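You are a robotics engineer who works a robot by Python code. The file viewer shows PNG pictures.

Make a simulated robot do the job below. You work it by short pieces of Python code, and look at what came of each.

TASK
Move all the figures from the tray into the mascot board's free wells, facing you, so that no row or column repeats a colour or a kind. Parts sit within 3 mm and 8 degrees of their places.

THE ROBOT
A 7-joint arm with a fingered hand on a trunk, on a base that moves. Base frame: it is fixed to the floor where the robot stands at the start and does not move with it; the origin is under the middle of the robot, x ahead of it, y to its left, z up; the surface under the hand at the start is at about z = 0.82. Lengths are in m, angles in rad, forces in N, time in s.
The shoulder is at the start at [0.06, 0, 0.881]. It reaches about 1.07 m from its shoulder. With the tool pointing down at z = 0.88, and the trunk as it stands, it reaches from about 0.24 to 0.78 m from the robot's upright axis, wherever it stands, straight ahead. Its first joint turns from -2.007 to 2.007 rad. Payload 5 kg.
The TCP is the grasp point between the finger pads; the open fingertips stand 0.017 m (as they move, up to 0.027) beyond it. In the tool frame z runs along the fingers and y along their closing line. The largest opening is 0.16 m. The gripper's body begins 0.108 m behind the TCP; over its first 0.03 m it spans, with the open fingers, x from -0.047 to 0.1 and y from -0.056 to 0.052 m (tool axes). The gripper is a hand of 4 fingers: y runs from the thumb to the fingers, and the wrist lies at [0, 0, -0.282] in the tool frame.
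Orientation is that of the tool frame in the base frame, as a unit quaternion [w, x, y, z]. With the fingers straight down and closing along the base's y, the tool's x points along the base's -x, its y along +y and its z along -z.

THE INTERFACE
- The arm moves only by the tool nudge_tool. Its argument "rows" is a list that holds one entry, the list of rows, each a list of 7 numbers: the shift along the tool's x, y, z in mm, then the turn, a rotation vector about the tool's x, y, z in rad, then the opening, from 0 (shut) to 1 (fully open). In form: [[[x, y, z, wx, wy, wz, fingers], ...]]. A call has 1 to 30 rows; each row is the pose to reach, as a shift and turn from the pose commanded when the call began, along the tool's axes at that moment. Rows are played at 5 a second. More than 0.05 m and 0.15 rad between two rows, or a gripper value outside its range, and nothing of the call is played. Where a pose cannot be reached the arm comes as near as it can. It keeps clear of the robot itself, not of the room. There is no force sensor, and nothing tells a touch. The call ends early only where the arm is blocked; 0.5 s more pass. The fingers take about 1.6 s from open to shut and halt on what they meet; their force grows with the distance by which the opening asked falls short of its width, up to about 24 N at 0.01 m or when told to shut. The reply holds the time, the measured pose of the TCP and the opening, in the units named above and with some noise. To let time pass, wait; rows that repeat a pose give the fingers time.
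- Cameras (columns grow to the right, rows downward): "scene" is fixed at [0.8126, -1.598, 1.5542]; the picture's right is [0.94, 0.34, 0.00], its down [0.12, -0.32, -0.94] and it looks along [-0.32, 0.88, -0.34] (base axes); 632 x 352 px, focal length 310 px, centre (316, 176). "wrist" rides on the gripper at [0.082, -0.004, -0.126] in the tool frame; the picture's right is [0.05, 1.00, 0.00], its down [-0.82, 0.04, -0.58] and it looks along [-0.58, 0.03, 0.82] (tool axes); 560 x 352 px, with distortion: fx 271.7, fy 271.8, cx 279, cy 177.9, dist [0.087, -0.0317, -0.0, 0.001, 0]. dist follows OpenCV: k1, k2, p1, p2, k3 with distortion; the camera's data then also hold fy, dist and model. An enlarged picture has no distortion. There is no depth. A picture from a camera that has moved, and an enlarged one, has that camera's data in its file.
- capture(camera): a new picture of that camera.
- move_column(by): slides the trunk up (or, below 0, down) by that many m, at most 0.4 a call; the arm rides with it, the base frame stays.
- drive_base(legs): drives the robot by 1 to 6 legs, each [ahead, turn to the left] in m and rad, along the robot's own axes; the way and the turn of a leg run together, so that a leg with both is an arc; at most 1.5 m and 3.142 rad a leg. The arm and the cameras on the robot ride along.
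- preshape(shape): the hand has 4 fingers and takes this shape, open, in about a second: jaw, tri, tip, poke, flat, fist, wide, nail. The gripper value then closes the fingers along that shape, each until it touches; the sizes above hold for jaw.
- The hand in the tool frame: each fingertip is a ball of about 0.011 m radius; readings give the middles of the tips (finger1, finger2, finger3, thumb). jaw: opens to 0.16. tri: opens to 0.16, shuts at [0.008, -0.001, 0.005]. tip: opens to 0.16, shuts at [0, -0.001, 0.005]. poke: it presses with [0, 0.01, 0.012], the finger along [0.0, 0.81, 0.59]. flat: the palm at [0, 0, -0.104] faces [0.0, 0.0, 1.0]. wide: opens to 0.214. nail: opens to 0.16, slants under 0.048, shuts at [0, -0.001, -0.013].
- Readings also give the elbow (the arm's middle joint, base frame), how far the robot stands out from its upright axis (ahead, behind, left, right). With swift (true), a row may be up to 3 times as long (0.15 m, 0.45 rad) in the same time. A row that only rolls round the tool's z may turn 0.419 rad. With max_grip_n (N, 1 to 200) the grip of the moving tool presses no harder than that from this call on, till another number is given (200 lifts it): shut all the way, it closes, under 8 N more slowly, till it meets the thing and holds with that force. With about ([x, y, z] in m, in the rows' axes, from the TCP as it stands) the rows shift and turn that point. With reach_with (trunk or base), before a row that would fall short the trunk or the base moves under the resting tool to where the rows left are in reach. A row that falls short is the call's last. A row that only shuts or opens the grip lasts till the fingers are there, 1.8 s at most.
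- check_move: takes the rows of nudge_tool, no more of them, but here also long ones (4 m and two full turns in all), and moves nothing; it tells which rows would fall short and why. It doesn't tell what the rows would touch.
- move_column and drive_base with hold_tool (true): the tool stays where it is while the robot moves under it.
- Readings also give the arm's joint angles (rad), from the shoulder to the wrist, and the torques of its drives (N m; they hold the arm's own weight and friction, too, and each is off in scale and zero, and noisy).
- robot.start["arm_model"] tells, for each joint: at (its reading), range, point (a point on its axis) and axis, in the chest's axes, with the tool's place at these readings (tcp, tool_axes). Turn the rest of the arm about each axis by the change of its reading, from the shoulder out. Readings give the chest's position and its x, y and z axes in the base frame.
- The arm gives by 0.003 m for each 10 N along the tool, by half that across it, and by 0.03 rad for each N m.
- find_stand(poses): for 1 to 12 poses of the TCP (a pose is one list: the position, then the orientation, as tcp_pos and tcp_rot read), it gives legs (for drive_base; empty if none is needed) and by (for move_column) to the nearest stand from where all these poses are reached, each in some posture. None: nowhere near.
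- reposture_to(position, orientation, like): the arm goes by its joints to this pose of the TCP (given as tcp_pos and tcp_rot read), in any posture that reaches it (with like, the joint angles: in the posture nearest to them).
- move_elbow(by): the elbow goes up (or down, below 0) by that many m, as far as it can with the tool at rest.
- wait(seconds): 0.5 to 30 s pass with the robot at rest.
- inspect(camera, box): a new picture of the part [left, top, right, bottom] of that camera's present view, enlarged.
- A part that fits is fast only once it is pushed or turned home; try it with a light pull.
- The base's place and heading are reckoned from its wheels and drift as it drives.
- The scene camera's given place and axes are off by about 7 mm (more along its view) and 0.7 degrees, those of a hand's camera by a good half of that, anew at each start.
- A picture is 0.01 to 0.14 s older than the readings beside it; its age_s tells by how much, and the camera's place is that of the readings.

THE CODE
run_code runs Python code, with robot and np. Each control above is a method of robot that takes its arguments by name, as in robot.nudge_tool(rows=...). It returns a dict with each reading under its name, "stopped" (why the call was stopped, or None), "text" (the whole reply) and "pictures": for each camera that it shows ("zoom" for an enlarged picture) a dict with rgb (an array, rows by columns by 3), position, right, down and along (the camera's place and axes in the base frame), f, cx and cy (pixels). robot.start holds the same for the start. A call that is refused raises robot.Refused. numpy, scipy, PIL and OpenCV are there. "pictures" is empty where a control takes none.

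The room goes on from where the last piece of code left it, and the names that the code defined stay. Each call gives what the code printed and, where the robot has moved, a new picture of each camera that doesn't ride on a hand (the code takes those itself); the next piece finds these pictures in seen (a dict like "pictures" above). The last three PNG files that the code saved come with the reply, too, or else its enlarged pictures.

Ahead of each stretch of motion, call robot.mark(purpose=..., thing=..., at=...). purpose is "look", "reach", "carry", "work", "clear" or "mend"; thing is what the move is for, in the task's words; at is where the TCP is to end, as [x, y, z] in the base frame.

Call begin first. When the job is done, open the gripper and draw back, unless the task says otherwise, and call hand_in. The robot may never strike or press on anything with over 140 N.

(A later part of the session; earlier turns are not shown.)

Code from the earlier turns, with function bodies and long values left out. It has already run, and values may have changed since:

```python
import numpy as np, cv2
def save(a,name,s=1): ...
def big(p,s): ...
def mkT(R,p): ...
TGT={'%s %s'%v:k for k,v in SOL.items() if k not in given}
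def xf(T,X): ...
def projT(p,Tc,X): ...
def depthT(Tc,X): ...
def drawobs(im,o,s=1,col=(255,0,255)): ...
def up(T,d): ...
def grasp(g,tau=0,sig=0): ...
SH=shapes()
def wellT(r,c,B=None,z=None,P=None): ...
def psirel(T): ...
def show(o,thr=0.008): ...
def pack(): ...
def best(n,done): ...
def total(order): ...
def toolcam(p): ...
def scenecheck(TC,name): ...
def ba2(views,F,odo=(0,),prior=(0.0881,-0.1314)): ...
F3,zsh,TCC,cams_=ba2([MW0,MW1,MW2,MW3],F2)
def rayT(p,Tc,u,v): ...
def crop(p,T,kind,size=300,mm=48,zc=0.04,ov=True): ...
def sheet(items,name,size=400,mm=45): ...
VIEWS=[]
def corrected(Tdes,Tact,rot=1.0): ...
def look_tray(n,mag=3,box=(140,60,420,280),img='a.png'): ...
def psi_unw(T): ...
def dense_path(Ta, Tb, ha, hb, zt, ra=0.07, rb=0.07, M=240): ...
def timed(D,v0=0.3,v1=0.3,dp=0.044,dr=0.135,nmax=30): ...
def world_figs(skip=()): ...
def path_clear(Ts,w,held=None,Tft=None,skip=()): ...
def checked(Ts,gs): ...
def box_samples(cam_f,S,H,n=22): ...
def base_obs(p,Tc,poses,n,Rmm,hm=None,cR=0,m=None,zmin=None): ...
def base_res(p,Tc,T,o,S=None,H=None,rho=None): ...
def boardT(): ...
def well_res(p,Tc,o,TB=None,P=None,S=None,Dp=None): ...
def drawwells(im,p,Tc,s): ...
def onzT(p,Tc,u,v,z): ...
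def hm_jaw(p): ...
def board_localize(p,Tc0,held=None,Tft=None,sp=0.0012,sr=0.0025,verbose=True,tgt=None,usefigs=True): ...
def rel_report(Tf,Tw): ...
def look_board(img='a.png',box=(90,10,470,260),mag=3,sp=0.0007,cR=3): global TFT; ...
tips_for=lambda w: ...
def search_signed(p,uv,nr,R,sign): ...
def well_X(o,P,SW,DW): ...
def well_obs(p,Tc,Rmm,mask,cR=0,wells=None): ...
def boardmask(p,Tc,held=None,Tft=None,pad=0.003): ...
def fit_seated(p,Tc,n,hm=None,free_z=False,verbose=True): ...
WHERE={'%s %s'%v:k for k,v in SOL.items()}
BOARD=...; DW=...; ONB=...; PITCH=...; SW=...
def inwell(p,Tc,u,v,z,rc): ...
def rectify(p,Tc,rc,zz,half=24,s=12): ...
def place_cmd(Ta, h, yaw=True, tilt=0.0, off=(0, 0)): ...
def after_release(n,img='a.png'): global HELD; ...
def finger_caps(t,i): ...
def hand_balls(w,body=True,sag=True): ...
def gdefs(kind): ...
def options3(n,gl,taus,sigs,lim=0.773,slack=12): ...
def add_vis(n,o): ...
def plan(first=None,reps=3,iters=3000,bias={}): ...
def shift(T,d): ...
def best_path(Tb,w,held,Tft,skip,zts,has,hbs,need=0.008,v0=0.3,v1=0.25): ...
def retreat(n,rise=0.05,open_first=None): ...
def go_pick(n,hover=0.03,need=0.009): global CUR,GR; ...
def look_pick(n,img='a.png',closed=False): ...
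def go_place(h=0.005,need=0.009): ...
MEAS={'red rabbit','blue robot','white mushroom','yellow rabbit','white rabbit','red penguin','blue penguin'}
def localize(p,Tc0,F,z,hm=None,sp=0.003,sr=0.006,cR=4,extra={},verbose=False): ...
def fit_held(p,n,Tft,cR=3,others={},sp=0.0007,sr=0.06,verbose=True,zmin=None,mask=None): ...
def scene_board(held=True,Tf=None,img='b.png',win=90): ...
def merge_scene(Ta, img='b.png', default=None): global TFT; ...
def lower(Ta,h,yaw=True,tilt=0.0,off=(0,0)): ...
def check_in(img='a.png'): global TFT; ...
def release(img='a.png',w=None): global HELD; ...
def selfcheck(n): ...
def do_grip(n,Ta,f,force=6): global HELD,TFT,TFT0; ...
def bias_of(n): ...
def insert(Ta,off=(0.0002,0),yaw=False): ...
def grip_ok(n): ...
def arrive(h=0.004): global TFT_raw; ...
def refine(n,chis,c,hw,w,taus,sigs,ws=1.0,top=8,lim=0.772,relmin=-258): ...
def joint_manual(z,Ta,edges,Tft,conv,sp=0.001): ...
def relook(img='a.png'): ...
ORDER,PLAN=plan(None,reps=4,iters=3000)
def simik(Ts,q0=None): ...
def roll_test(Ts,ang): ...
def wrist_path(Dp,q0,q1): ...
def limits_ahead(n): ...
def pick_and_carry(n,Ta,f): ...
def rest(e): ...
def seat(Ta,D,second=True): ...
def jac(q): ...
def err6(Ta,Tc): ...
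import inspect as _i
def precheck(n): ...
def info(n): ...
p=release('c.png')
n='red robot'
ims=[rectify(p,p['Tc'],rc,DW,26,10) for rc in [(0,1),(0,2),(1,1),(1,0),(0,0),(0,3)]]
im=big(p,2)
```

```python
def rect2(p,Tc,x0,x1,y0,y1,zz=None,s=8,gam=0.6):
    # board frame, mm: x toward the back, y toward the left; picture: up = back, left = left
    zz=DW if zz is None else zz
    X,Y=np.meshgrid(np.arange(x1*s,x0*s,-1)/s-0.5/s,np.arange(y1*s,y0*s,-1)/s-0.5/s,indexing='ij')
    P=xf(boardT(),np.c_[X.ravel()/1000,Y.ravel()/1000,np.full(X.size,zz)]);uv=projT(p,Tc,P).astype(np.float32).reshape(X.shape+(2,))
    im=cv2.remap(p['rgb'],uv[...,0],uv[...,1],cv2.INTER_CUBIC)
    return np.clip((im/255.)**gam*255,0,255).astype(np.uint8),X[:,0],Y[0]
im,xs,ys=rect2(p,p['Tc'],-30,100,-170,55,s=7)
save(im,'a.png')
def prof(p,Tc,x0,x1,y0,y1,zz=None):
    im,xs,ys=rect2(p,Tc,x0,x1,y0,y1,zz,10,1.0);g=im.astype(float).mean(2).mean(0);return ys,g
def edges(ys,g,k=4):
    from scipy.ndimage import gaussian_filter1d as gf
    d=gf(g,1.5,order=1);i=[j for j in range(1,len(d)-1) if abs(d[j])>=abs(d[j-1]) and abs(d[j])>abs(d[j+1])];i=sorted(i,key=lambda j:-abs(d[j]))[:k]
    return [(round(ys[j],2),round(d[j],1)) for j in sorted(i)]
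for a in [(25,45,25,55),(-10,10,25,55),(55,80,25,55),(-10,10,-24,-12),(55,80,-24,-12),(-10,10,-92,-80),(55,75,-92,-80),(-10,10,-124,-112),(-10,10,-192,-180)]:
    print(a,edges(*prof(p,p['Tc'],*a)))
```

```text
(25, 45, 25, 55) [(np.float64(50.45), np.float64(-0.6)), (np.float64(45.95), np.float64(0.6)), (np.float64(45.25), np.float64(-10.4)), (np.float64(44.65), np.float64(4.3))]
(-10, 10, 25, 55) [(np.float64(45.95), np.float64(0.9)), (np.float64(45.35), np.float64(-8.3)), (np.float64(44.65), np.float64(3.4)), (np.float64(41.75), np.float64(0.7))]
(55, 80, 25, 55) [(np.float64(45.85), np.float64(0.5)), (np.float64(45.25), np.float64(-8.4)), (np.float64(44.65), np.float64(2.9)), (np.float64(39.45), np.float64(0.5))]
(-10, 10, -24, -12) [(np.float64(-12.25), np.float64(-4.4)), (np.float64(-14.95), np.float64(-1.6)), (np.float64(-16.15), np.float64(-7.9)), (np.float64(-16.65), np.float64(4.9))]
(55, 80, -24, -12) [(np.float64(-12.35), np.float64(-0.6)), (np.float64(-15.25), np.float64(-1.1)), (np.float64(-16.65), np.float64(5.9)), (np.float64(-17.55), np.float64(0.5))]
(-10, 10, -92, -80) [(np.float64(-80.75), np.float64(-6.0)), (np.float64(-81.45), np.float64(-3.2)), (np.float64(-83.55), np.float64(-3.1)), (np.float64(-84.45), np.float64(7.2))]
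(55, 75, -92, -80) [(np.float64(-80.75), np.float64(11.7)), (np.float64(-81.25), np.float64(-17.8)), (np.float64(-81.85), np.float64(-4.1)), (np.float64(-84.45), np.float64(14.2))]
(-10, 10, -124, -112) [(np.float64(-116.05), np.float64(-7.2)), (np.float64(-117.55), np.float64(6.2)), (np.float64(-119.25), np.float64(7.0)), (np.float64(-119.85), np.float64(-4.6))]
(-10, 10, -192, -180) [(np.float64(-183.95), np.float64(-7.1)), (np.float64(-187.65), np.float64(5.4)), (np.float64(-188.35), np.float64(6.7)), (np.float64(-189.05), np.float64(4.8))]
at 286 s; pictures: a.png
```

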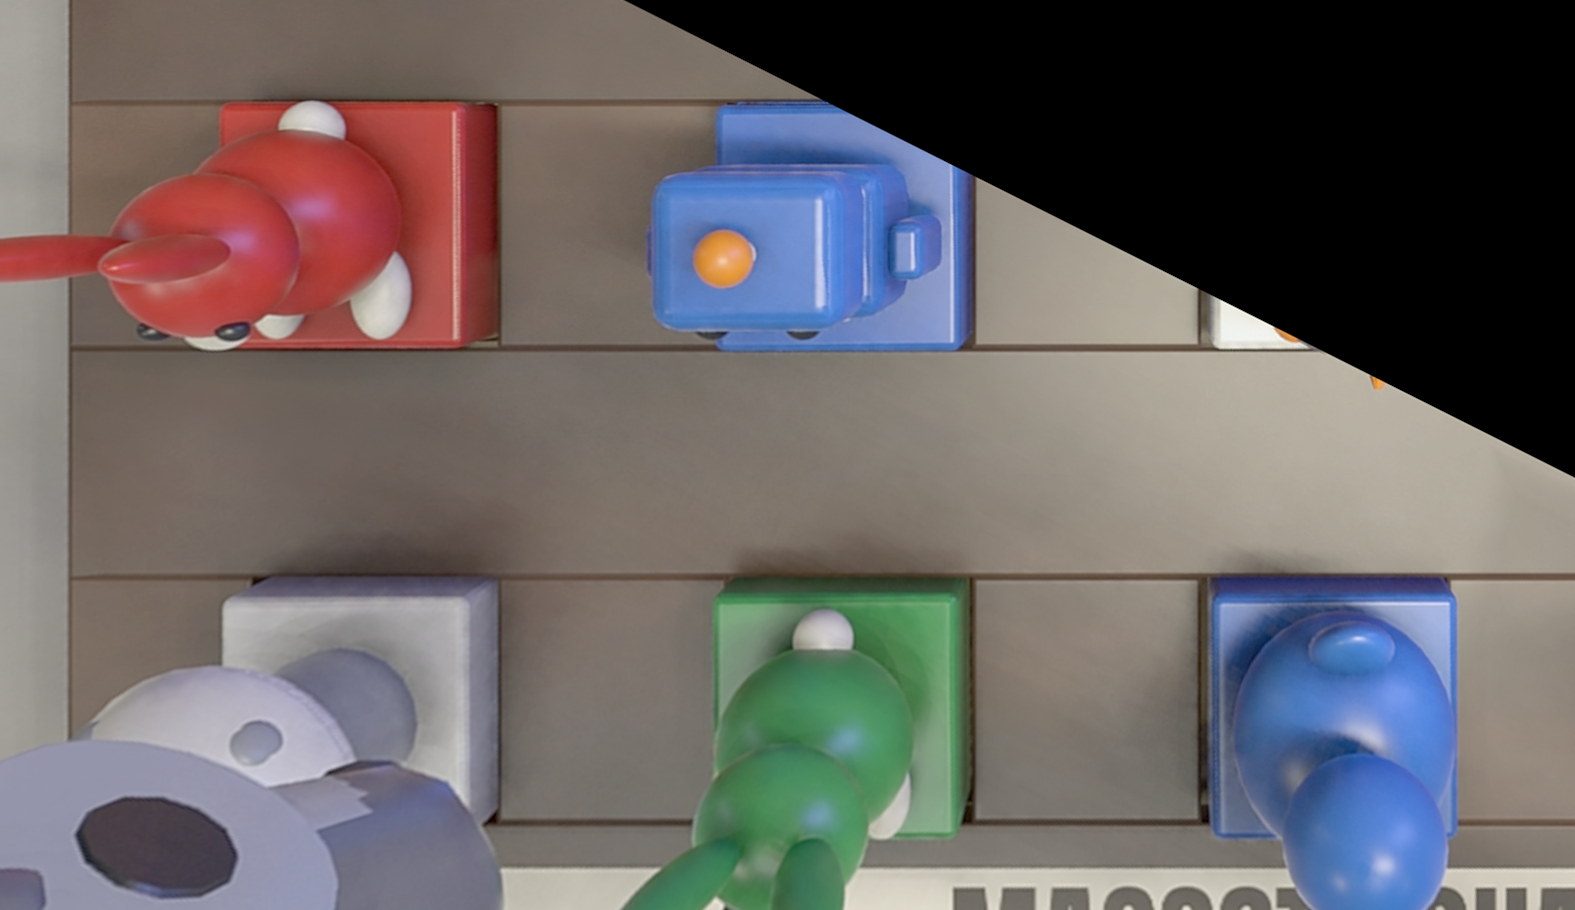

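```python
ONB['green rabbit']=wellT(0,1)@mkT(np.eye(3),np.array([-0.00043,-0.00045,0]))
n='red robot'
go_pick(n)
p,Ta,f=look_pick(n)
```

```text
path rows 23 clear 19.0 mm ('green rabbit', 0) env 182 reach 0.671
t 290.8 rows 23 err mm [-0.  -0.6 -1.7] mrad [1. 4. 3.] w 0.0275 q [0.175, 0.831, -0.155, 1.3, -0.197, 1.203, 1.246] stop None
loc 2 [ 0.9 -0.5 -2.1  1.4 -0.8 -0.4] rms 0.10
fig vs map [0.02 0.08 0.03] rms 0.11 n 107 actual-cmd [ 0.1 -1.2 -0.3] [2. 8. 3.]
at 291 s; pictures: scene, a.png
```

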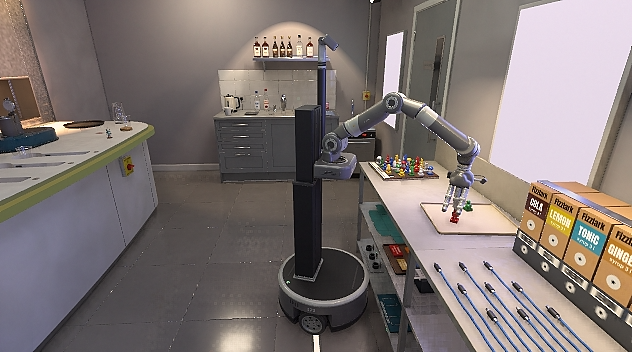

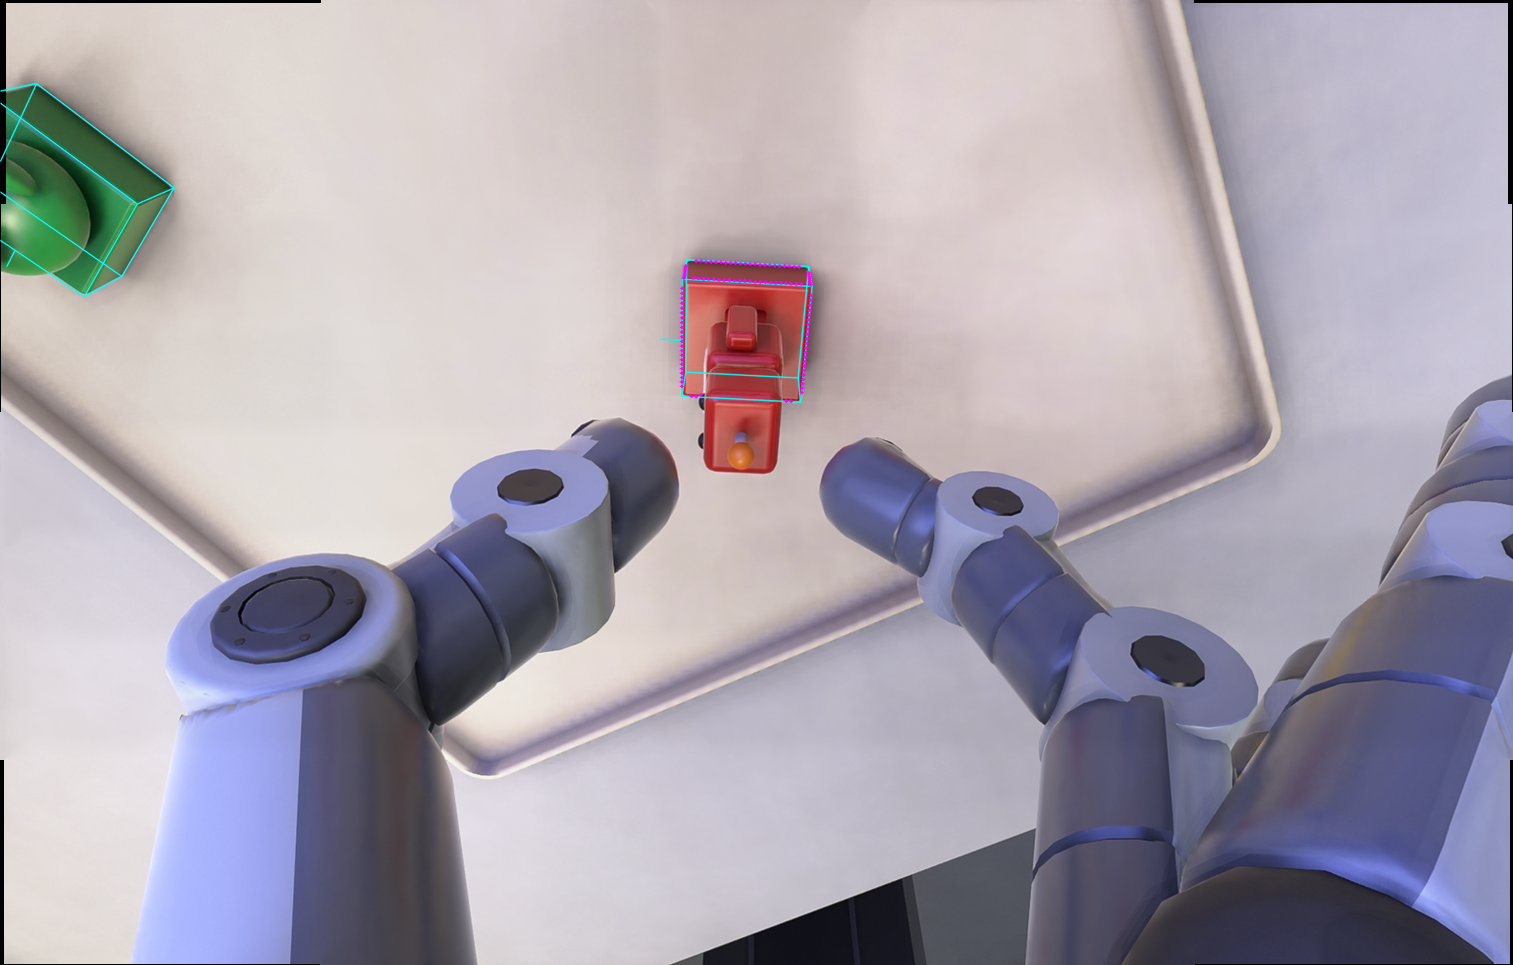

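```python
p,Ta,D=pick_and_carry(n,Ta,f)
```

```text
t 293.3 rows 5 err mm [-0.6  0.9 -0.9] mrad [-1.  6.  4.] w 0.0144 q [0.171, 0.867, -0.152, 1.316, -0.171, 1.138, 1.269] stop None
tips [[0.0303, 0.1132, -0.0063], [-0.0006, 0.0171, 0.0065], [-0.0294, 0.1109, -0.0035], [0.0003, -0.019, 0.0046]]
fig vs map [-0.01  0.18  0.28] rms 0.05 n 94 actual-cmd [-0.1 -1.6  1. ] [2. 8. 4.]
pinch point in tool [ 0.01 -1.02  6.05]
held shift mm [-0.02  0.38 -1.34] turn deg [0.5 0.6 0.1] base moved [ 0.56 -0.15 -1.35] rms 0.06 n 94
grip: off [ 0.  -0.2 -0.1] turned 1.0 width 0.0144
path rows 24 clear 20.0 mm ('green penguin', 23) env 184 reach 0.670
t 298.6 rows 24 err mm [-2.1  1.1  0. ] mrad [ 2.  7. -5.] w 0.0146 q [-0.473, 0.497, 0.459, 2.005, -0.562, 0.831, 0.536] stop None
tips [[0.0302, 0.0936, 0.0036], [-0.0006, 0.0171, 0.0065], [-0.0301, 0.0947, 0.0036], [0.0003, -0.019, 0.0046]]
held shift mm [ 0.1  -0.04 -0.65] turn deg [0.7 0.3 0. ] base moved [ 0.36 -0.71 -0.67] rms 0.04 n 94
board loc [ 2.1  0.  -1.4  0.1  1.8 -1.3] pts 66 wells 8 figs 5 rms 0.02 target pts 13 res 0.04
actual-cmd [-0.18  0.26  1.73] [ 1.  5. -3.]
base vs well: xy [ 1.3  -0.35] above floor 10.2 tilt [-0.4 -0.9] yaw -0.2 play left -0.62
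scene wells rms 0.07 n 15
scene: right/up -0.24 0.69  along ray -0.61 (sd 0.21, n 114) used -0.42
base vs well: xy [ 1.31 -0.53] above floor 10.5 tilt [-0.4 -0.9] yaw -0.2 play left -0.63
at 299 s; pictures: scene, c.png, a.png, b.png
```

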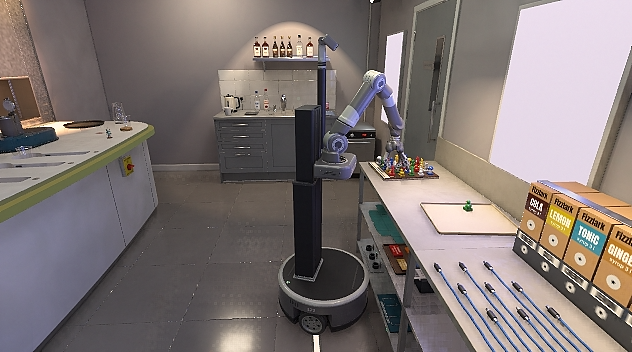

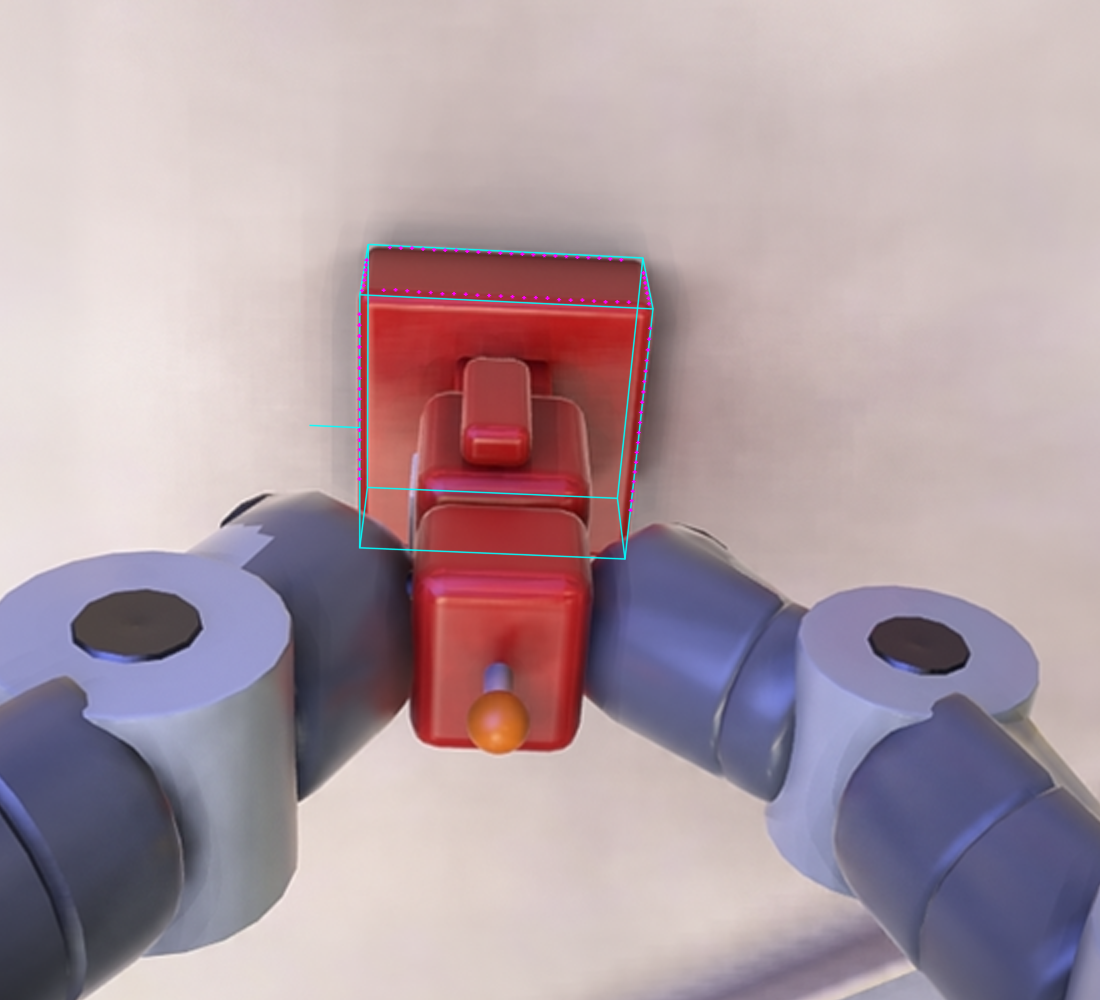

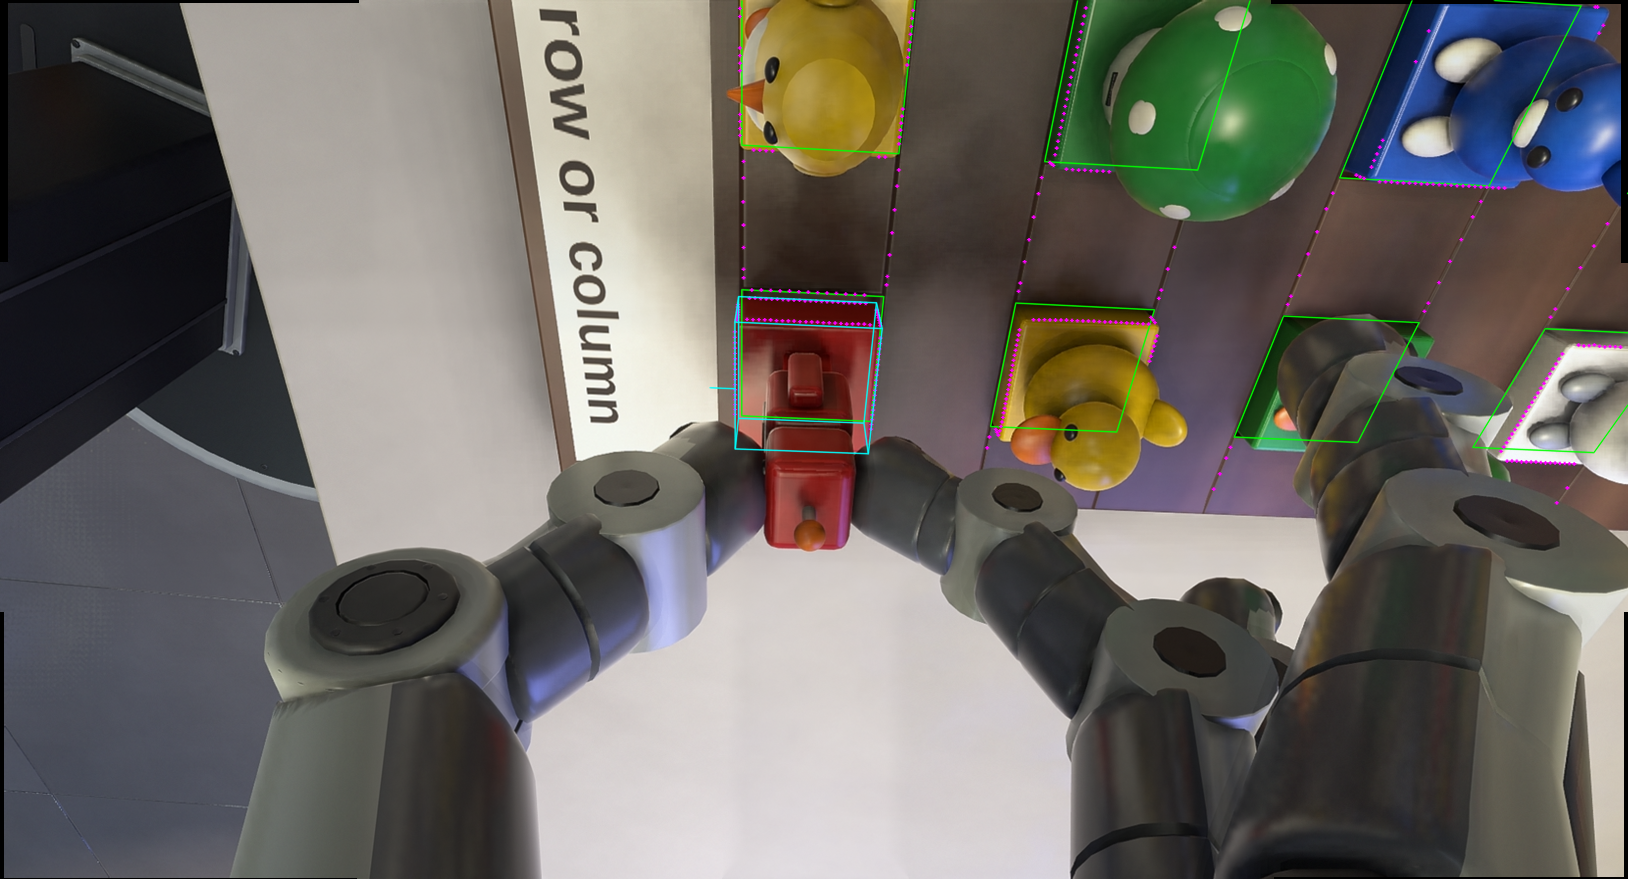

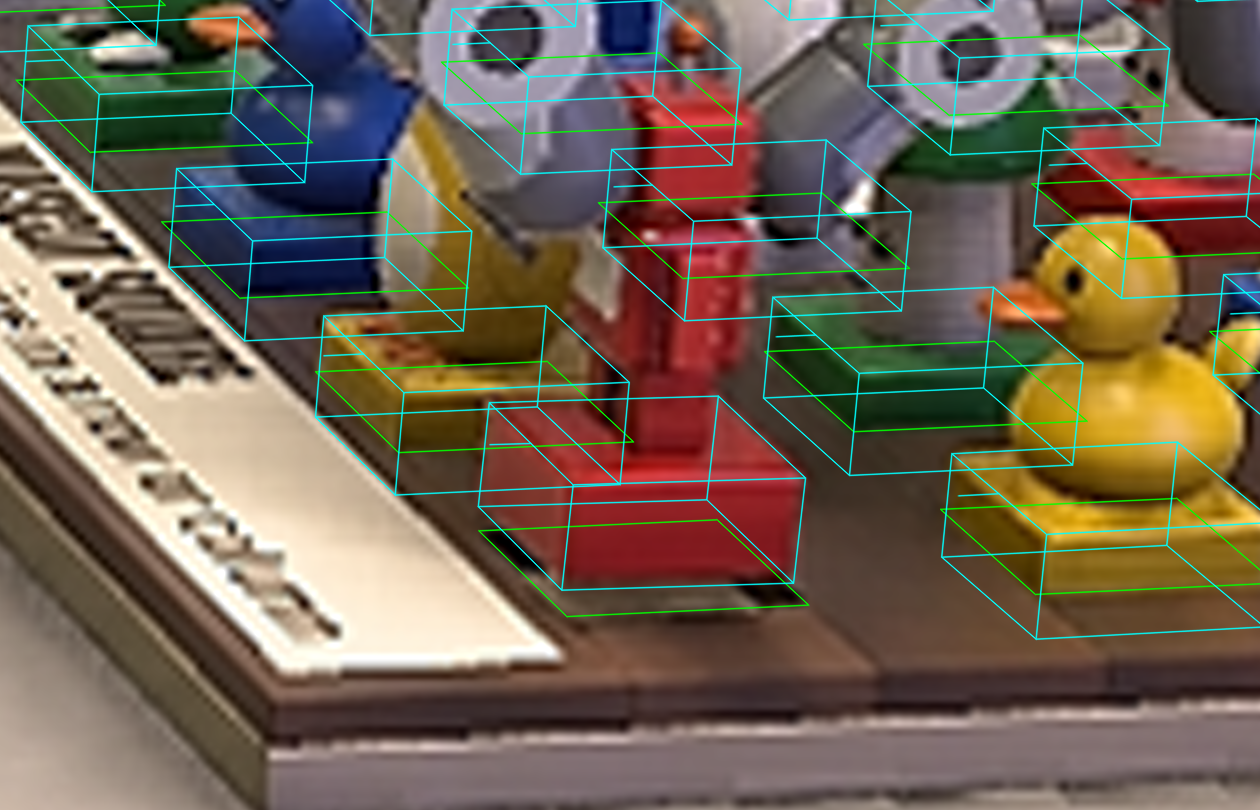

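```python
def ed(*a,k=3): print(a,[(float(x),float(y)) for x,y in edges(*prof(p,p['Tc'],*a),k)])
print('expect rim bevel at',-4*PITCH*1e3+18.18,'outer',-4*PITCH*1e3-43.7)
ed(-12,12,-258,-249);ed(56,80,-258,-249);ed(90,112,-322,-309)
im,xs,ys=rect2(p,p['Tc'],-30,115,-325,-225,s=9);save(np.ascontiguousarray(np.rot90(im,-1)),'a.png')
```

```text
expect rim bevel at -253.503441663359 outer -315.383441663359
(-12, 12, -258, -249) [(-253.35, -3.3), (-253.95, 8.7), (-256.15, -4.3)]
(56, 80, -258, -249) [(-253.45, -1.8), (-254.75, 1.9), (-257.85, 2.2)]
(90, 112, -322, -309) [(-314.65, -4.1), (-315.35, 17.9), (-315.95, -2.2)]
at 299 s; pictures: a.png
```

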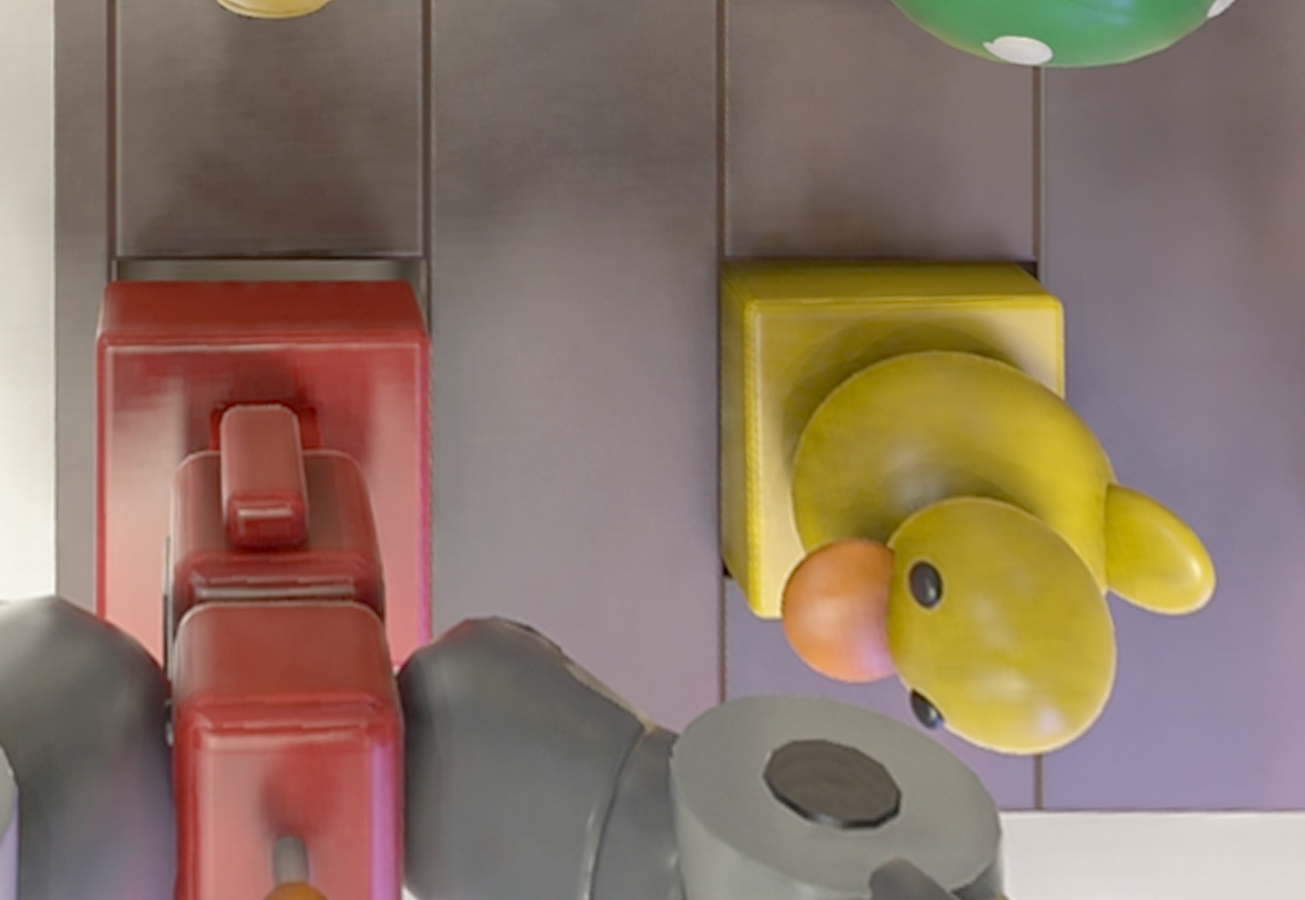

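```python
lower(Ta,DW+0.0013,yaw=False,off=rest(D[:2,3]))
p,Ta,D=relook('c.png')
ed(-12,12,-258,-249);e=edges(*prof(p,p['Tc'],90,112,-322,-309),1)[0][0]+315.38;print('outer edge off',e)
if np.abs(D[:2,3]).max()<0.0011 and abs(e)<0.35: ok,Ta,D=seat(Ta,D,second=False)
```

```text
t 299.2 rows 3 err mm [-2.4  0.1  1.1] mrad [4. 6. 3.] w 0.0146 q [-0.471, 0.503, 0.457, 2.004, -0.565, 0.826, 0.529] stop None
board loc [ 1.2  1.2 -2.4  0.7  1.8 -1. ] pts 66 wells 8 figs 5 rms 0.02 target pts 14 res 0.04
actual-cmd [0.14 0.28 2.32]
pinch check: moved [ 0.03 -0.09 -0.12]
base vs well: xy [0.15 0.  ] above floor 8.7 tilt [-0.4 -0.9] yaw 0.3 play left 0.48
(-12, 12, -258, -249) [(-252.55, -0.6), (-253.35, -3.2), (-253.95, 7.6)]
outer edge off 0.029999999999972715
t 300.3 rows 4 err mm [-2.7 -0.1  1.2] mrad [4. 6. 3.] w 0.0146 q [-0.478, 0.518, 0.449, 2.007, -0.571, 0.805, 0.545] stop None
board loc [ 0.8  1.7 -1.8  0.6  1.4  0.5] pts 47 wells 7 figs 5 rms 0.02 
if it has not moved in the pinch: base vs well: xy [0.31 0.21] above floor 0.2 tilt [-0.4 -0.8] yaw 0.3 play left 0.32
held shift mm [ 0.01  0.25 -0.37] turn deg [ 0.4  0.4 -0.2] base moved [ 0.42 -0.15 -0.39] rms 0.03 n 64
base vs well: xy [ 0.47 -0.22] above floor 0.6 tilt [-0.8 -1.2] yaw 0.6 play left 0.10
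seated tilt 1.5
at 300 s; pictures: scene, c.png, a.png
```

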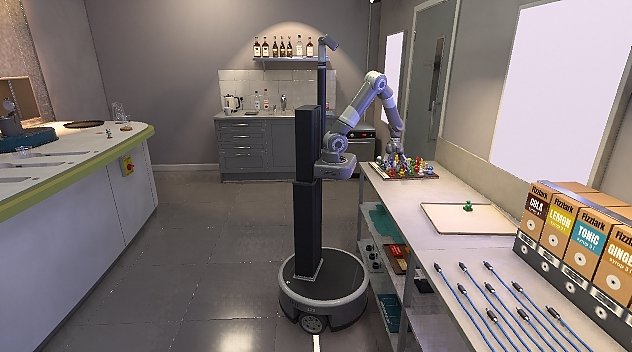

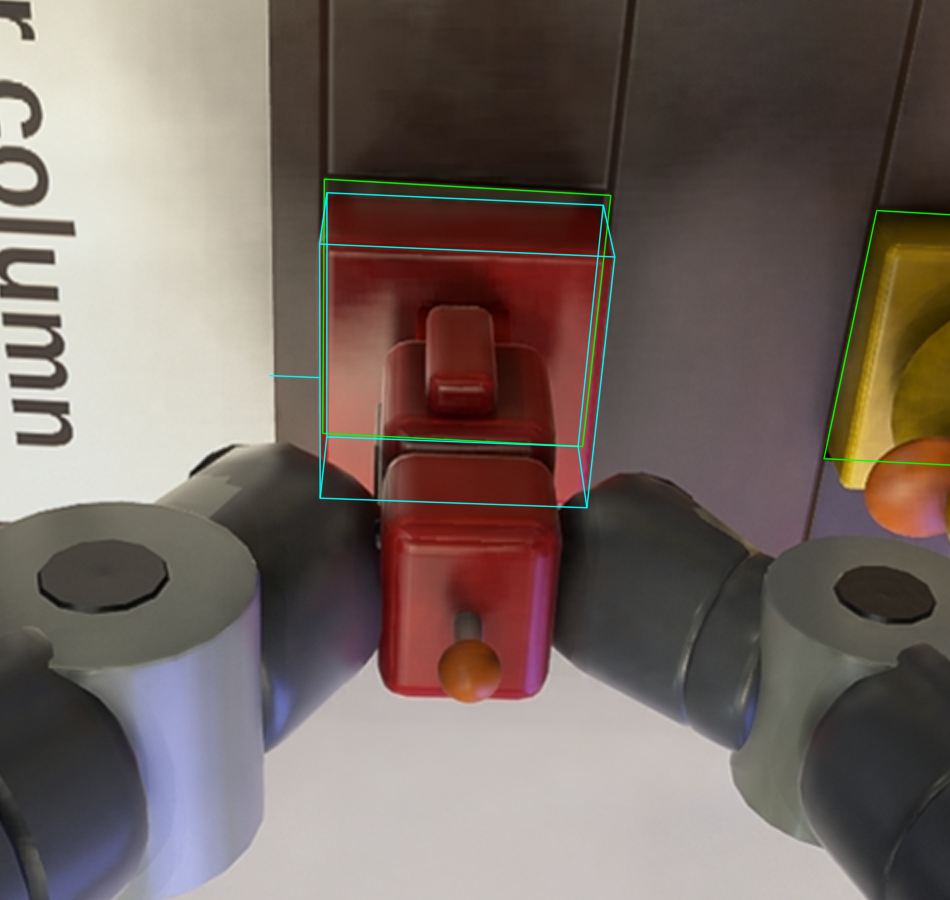

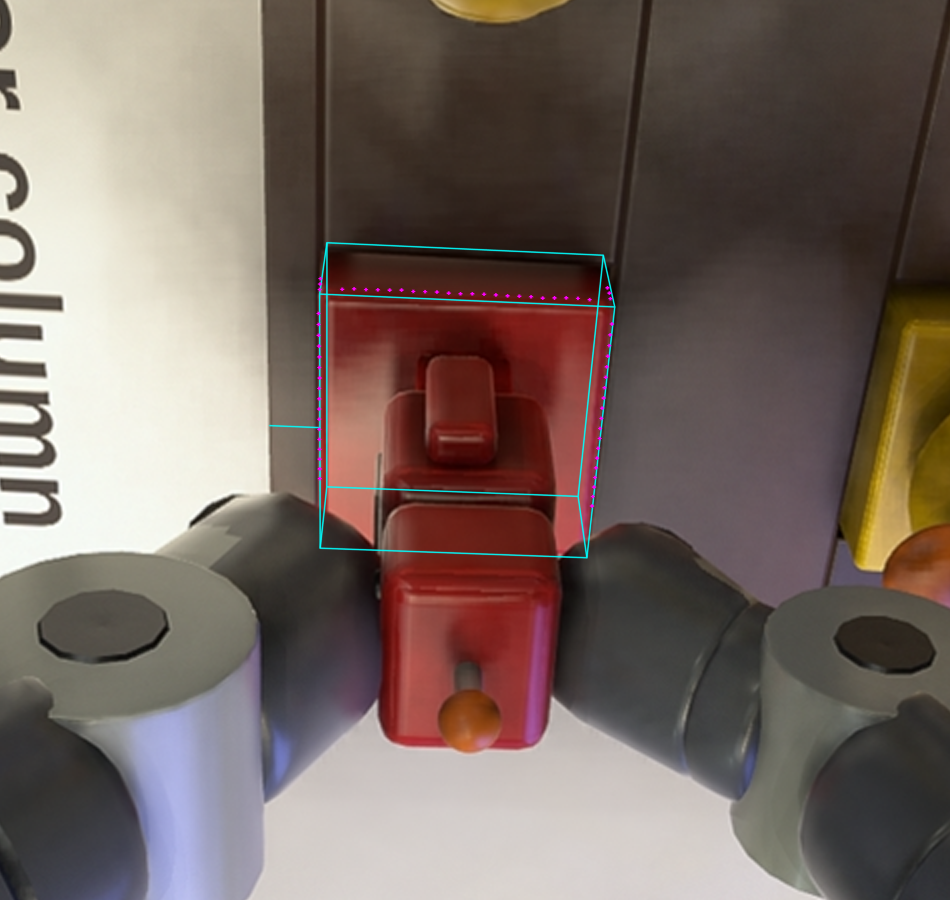

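```python
p=release('c.png')
n='green duck'
o3=refine(n,list(range(240,316,15)),(4.7,0,46.2),9.7,32,list(range(0,33,4)),[-12,-8,-4,0,4,8,12],top=12)
def preview(o,h=0.0095):
    G=grasp(o['g'],o['tau'],o['sig']);Tw=wellT(*TGT[n]);Tf=up(Tw,h);Tt=Tf@G;Tc=Tt@TCC
    im=np.full(p['rgb'].shape,200,np.uint8);items=[(k,T) for k,T in ONB.items()]+[(n,Tf)]
    drawwells(im,p,Tc,1)
    items.sort(key=lambda kt:-np.linalg.norm(kt[1][:3,3]-Tc[:3,3]))
    col={'red':(200,0,0),'green':(0,150,0),'blue':(0,0,200),'yellow':(220,200,0),'white':(255,255,255)}
    for k,T in items:
        if depthT(Tc,T[:3,3])[0]<0.05: continue
        for j,part in enumerate(SH[k.split()[1]]):
            uv=projT(p,Tc,xf(T,part/1000));hh=cv2.convexHull(np.round(uv).astype(np.int32));cv2.fillConvexPoly(im,hh,tuple(int(c*(0.6 if j==0 else 1)) for c in col[k.split()[0]]));cv2.polylines(im,[hh],True,(0,0,0),1)
    im=im[150:750,550:1150].copy();cv2.putText(im,'%d %d %d c %.0f %.0f'%(o['g'][0],o['tau'],o['sig'],o['c1']*1e3,o['c2']*1e3),(10,30),0,0.9,(255,0,255),2);return im
sel=[o3[0]]+[next(o for o in o3 if o['g'][0]==c) for c in (240,255,285,300,315) if any(o['g'][0]==c for o in o3)]
ims=[preview(o) for o in sel]
while len(ims)<6: ims.append(ims[0]*0)
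save(np.vstack([np.hstack(ims[:3]),np.hstack(ims[3:])]),'a.png')
```

```text
t 302.3 rows 4 err mm [-0.4  0.8  0.2] mrad [4. 3. 5.] w 0.028 q [-0.45, 0.447, 0.48, 1.988, -0.541, 0.901, 0.471] stop None
board loc [ 1.1  1.3 -1.9 -0.4  1.   1. ] pts 66 wells 7 figs 6 rms 0.02 
red robot in well: xy [ 0.05 -0.95] z 1.46 yaw 0.4 n 77 rms 0.03
red robot in well: xy [ 0.04 -0.29] z 0.00 yaw 0.4 n 77 rms 0.17
(315, (4.7, 0, 46.2)) 20 0 cost 6.0 clear 15 14 own 5 rel -19 11 yaw -12 73 reach 0.632 0.757
(315, (4.7, 0, 46.2)) 24 0 cost 7.2 clear 13 12 own 5 rel -20 12 yaw -12 73 reach 0.615 0.739
(270, (4.7, 0, 46.2)) 24 0 cost 8.2 clear 13 10 own 7 rel -70 -39 yaw -57 28 reach 0.679 0.761
(270, (4.7, 0, 46.2)) 28 0 cost 9.4 clear 11 11 own 7 rel -72 -40 yaw -57 28 reach 0.673 0.747
(315, (4.7, 0, 46.2)) 20 -4 cost 10.0 clear 21 13 own 5 rel -16 14 yaw -11 74 reach 0.626 0.762
(315, (4.7, 0, 46.2)) 28 0 cost 10.8 clear 11 9 own 5 rel -20 12 yaw -12 73 reach 0.598 0.721
(315, (4.7, 0, 46.2)) 24 -4 cost 11.3 clear 19 11 own 5 rel -16 15 yaw -11 74 reach 0.609 0.744
(255, (4.7, 0, 46.2)) 24 -4 cost 11.6 clear 19 14 own 7 rel -84 -53 yaw -71 14 reach 0.689 0.767
(255, (4.7, 0, 46.2)) 32 0 cost 12.2 clear 9 15 own 7 rel -88 -58 yaw -72 13 reach 0.708 0.764
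(270, (4.7, 0, 46.2)) 32 0 cost 12.3 clear 9 11 own 7 rel -73 -41 yaw -57 28 reach 0.668 0.734
(255, (4.7, 0, 46.2)) 28 -4 cost 12.4 clear 16 14 own 7 rel -85 -54 yaw -70 15 reach 0.688 0.757
(315, (4.7, 0, 46.2)) 20 4 cost 13.4 clear 8 14 own 5 rel -22 8 yaw -14 71 reach 0.640 0.754
at 302 s; pictures: scene, c.png, a.png
```

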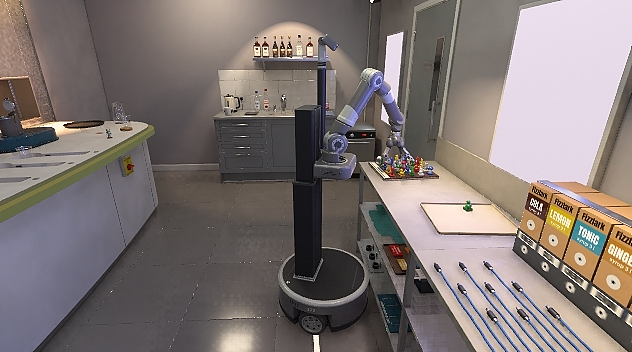

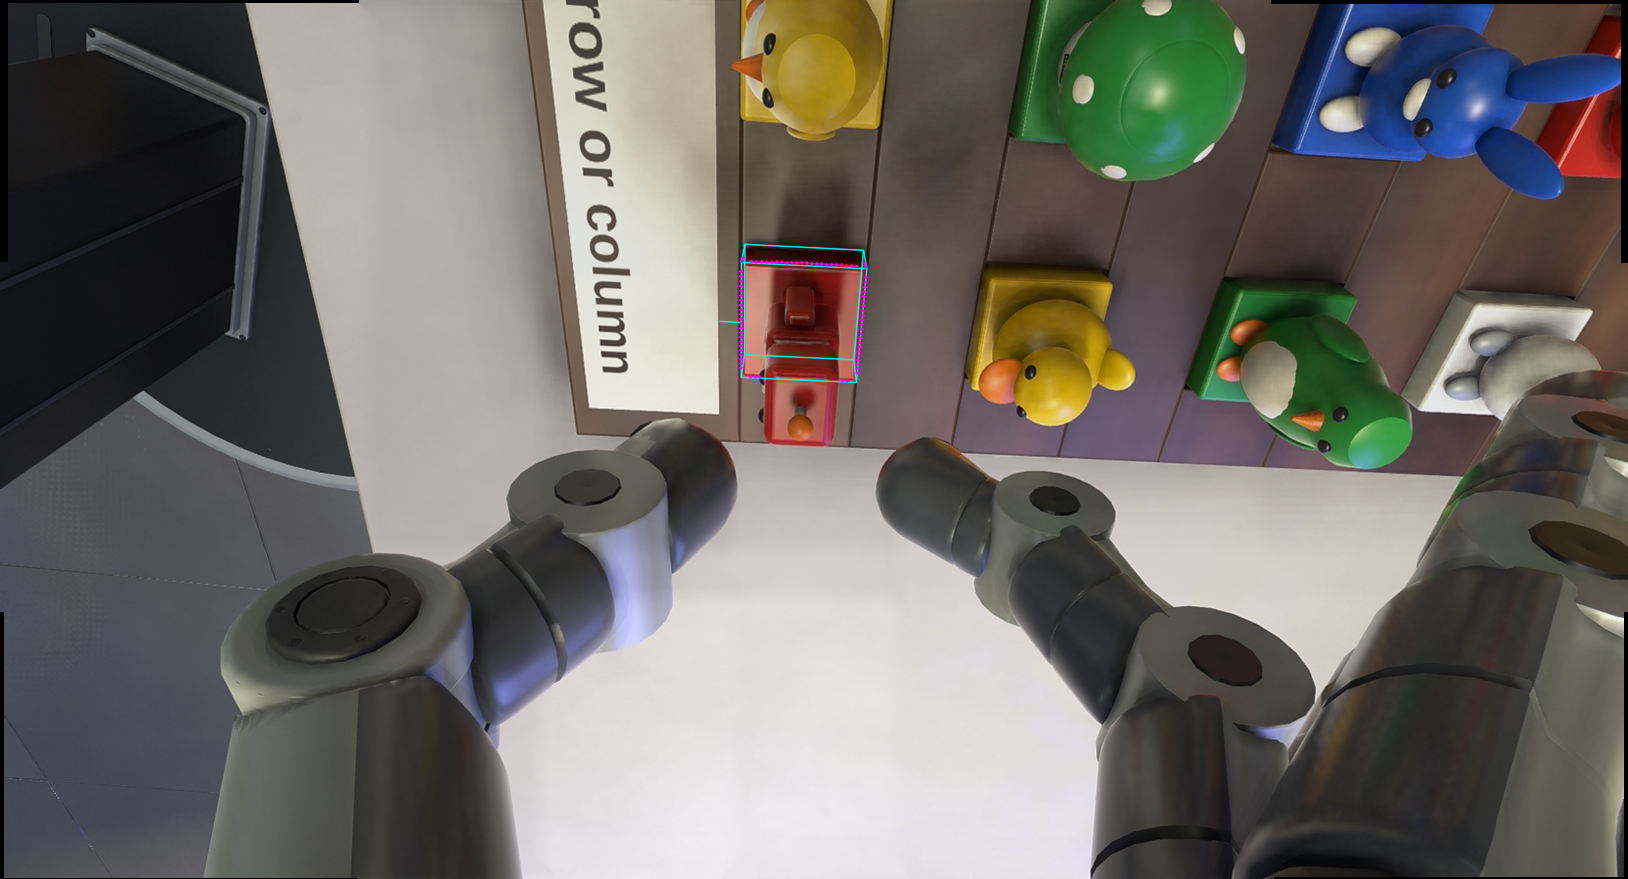

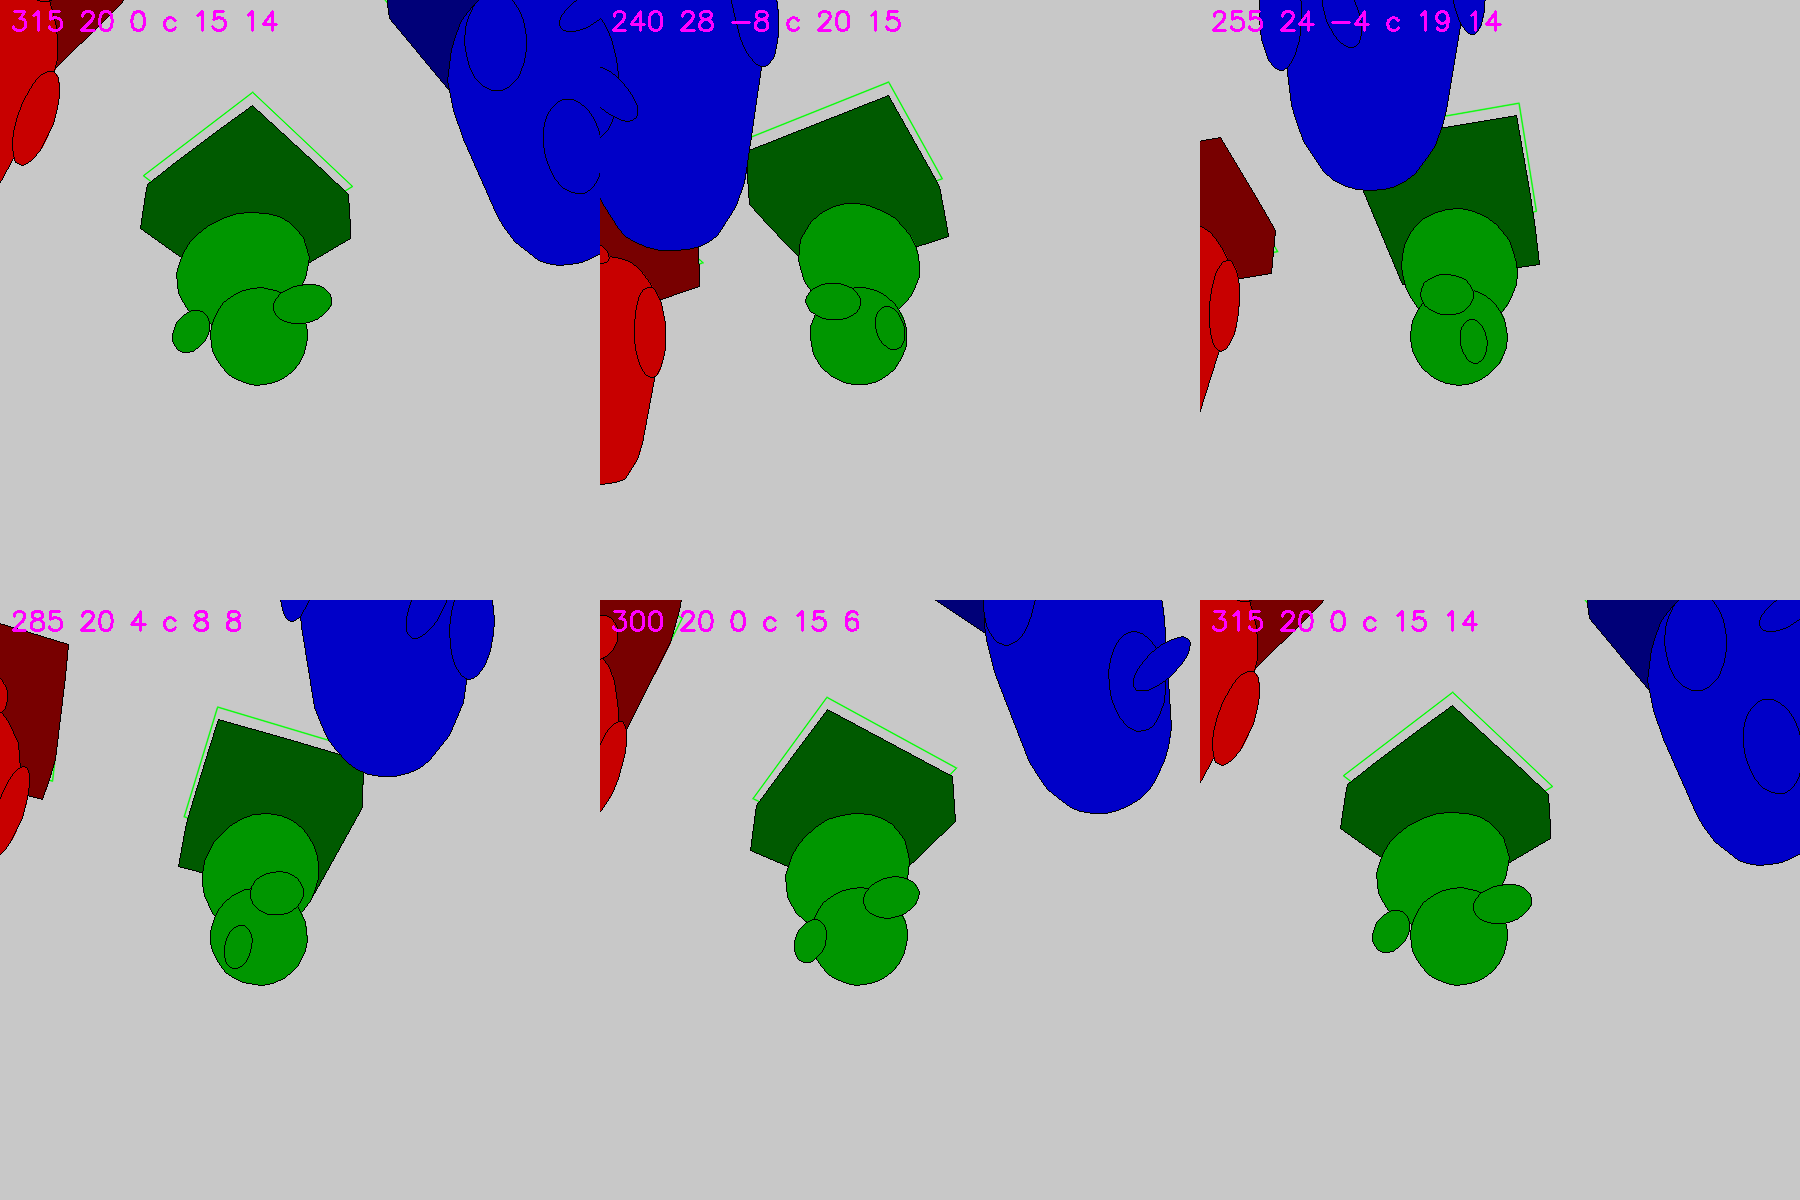

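```python
sel=[]
for c in (244,248,252,256,288,292):
    oo=refine(n,[c],(4.7,0,46.2),9.7,32,list(range(16,35,2)),[-10,-8,-6,-4,-2,0,2,4,6],top=3,lim=0.769)
    sel.append(oo[0])
ims=[preview(o) for o in sel]
save(np.vstack([np.hstack(ims[:3]),np.hstack(ims[3:])]),'a.png')
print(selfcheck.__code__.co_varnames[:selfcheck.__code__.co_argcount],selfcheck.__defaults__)
for k in ('red duck','white duck','blue duck','yellow duck'): print(k,PLAN[k]['g'],PLAN[k]['tau'],PLAN[k]['sig']) if k in PLAN else None
```

```text
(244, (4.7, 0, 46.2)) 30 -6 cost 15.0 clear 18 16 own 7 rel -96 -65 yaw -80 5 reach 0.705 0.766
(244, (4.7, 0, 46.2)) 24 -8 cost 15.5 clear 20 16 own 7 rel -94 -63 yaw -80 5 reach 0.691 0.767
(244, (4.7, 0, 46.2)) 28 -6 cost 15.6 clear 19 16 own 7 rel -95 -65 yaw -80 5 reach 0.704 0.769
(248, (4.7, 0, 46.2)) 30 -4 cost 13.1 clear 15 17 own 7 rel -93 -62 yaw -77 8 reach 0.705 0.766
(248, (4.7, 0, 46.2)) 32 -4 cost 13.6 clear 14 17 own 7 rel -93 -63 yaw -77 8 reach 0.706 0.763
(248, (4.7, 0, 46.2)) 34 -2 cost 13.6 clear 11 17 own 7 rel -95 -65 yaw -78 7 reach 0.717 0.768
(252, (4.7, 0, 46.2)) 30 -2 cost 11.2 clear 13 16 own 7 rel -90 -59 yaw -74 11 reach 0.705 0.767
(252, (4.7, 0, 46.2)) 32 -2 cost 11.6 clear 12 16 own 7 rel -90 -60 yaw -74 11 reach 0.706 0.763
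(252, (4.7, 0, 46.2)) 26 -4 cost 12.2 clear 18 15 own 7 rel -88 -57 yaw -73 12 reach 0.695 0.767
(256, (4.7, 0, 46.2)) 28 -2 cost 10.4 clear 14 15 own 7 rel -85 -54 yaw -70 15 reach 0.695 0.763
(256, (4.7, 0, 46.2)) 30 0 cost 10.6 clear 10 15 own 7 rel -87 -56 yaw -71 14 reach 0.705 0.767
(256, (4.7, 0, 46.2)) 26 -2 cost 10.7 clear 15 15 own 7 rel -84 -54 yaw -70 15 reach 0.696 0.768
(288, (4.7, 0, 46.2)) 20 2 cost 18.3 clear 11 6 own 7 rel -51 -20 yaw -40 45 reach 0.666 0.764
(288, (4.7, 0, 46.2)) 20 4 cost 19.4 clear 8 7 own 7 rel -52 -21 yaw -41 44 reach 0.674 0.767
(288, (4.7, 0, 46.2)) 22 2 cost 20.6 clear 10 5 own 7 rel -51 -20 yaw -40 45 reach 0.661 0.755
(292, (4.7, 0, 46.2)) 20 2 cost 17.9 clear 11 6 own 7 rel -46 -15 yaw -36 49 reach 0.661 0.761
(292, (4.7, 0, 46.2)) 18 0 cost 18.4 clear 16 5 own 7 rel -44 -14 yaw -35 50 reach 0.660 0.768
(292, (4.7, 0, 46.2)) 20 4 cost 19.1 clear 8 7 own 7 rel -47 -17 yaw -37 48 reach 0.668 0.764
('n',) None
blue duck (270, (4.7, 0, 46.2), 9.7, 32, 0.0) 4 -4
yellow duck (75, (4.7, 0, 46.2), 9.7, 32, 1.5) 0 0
at 302 s; pictures: a.png
```

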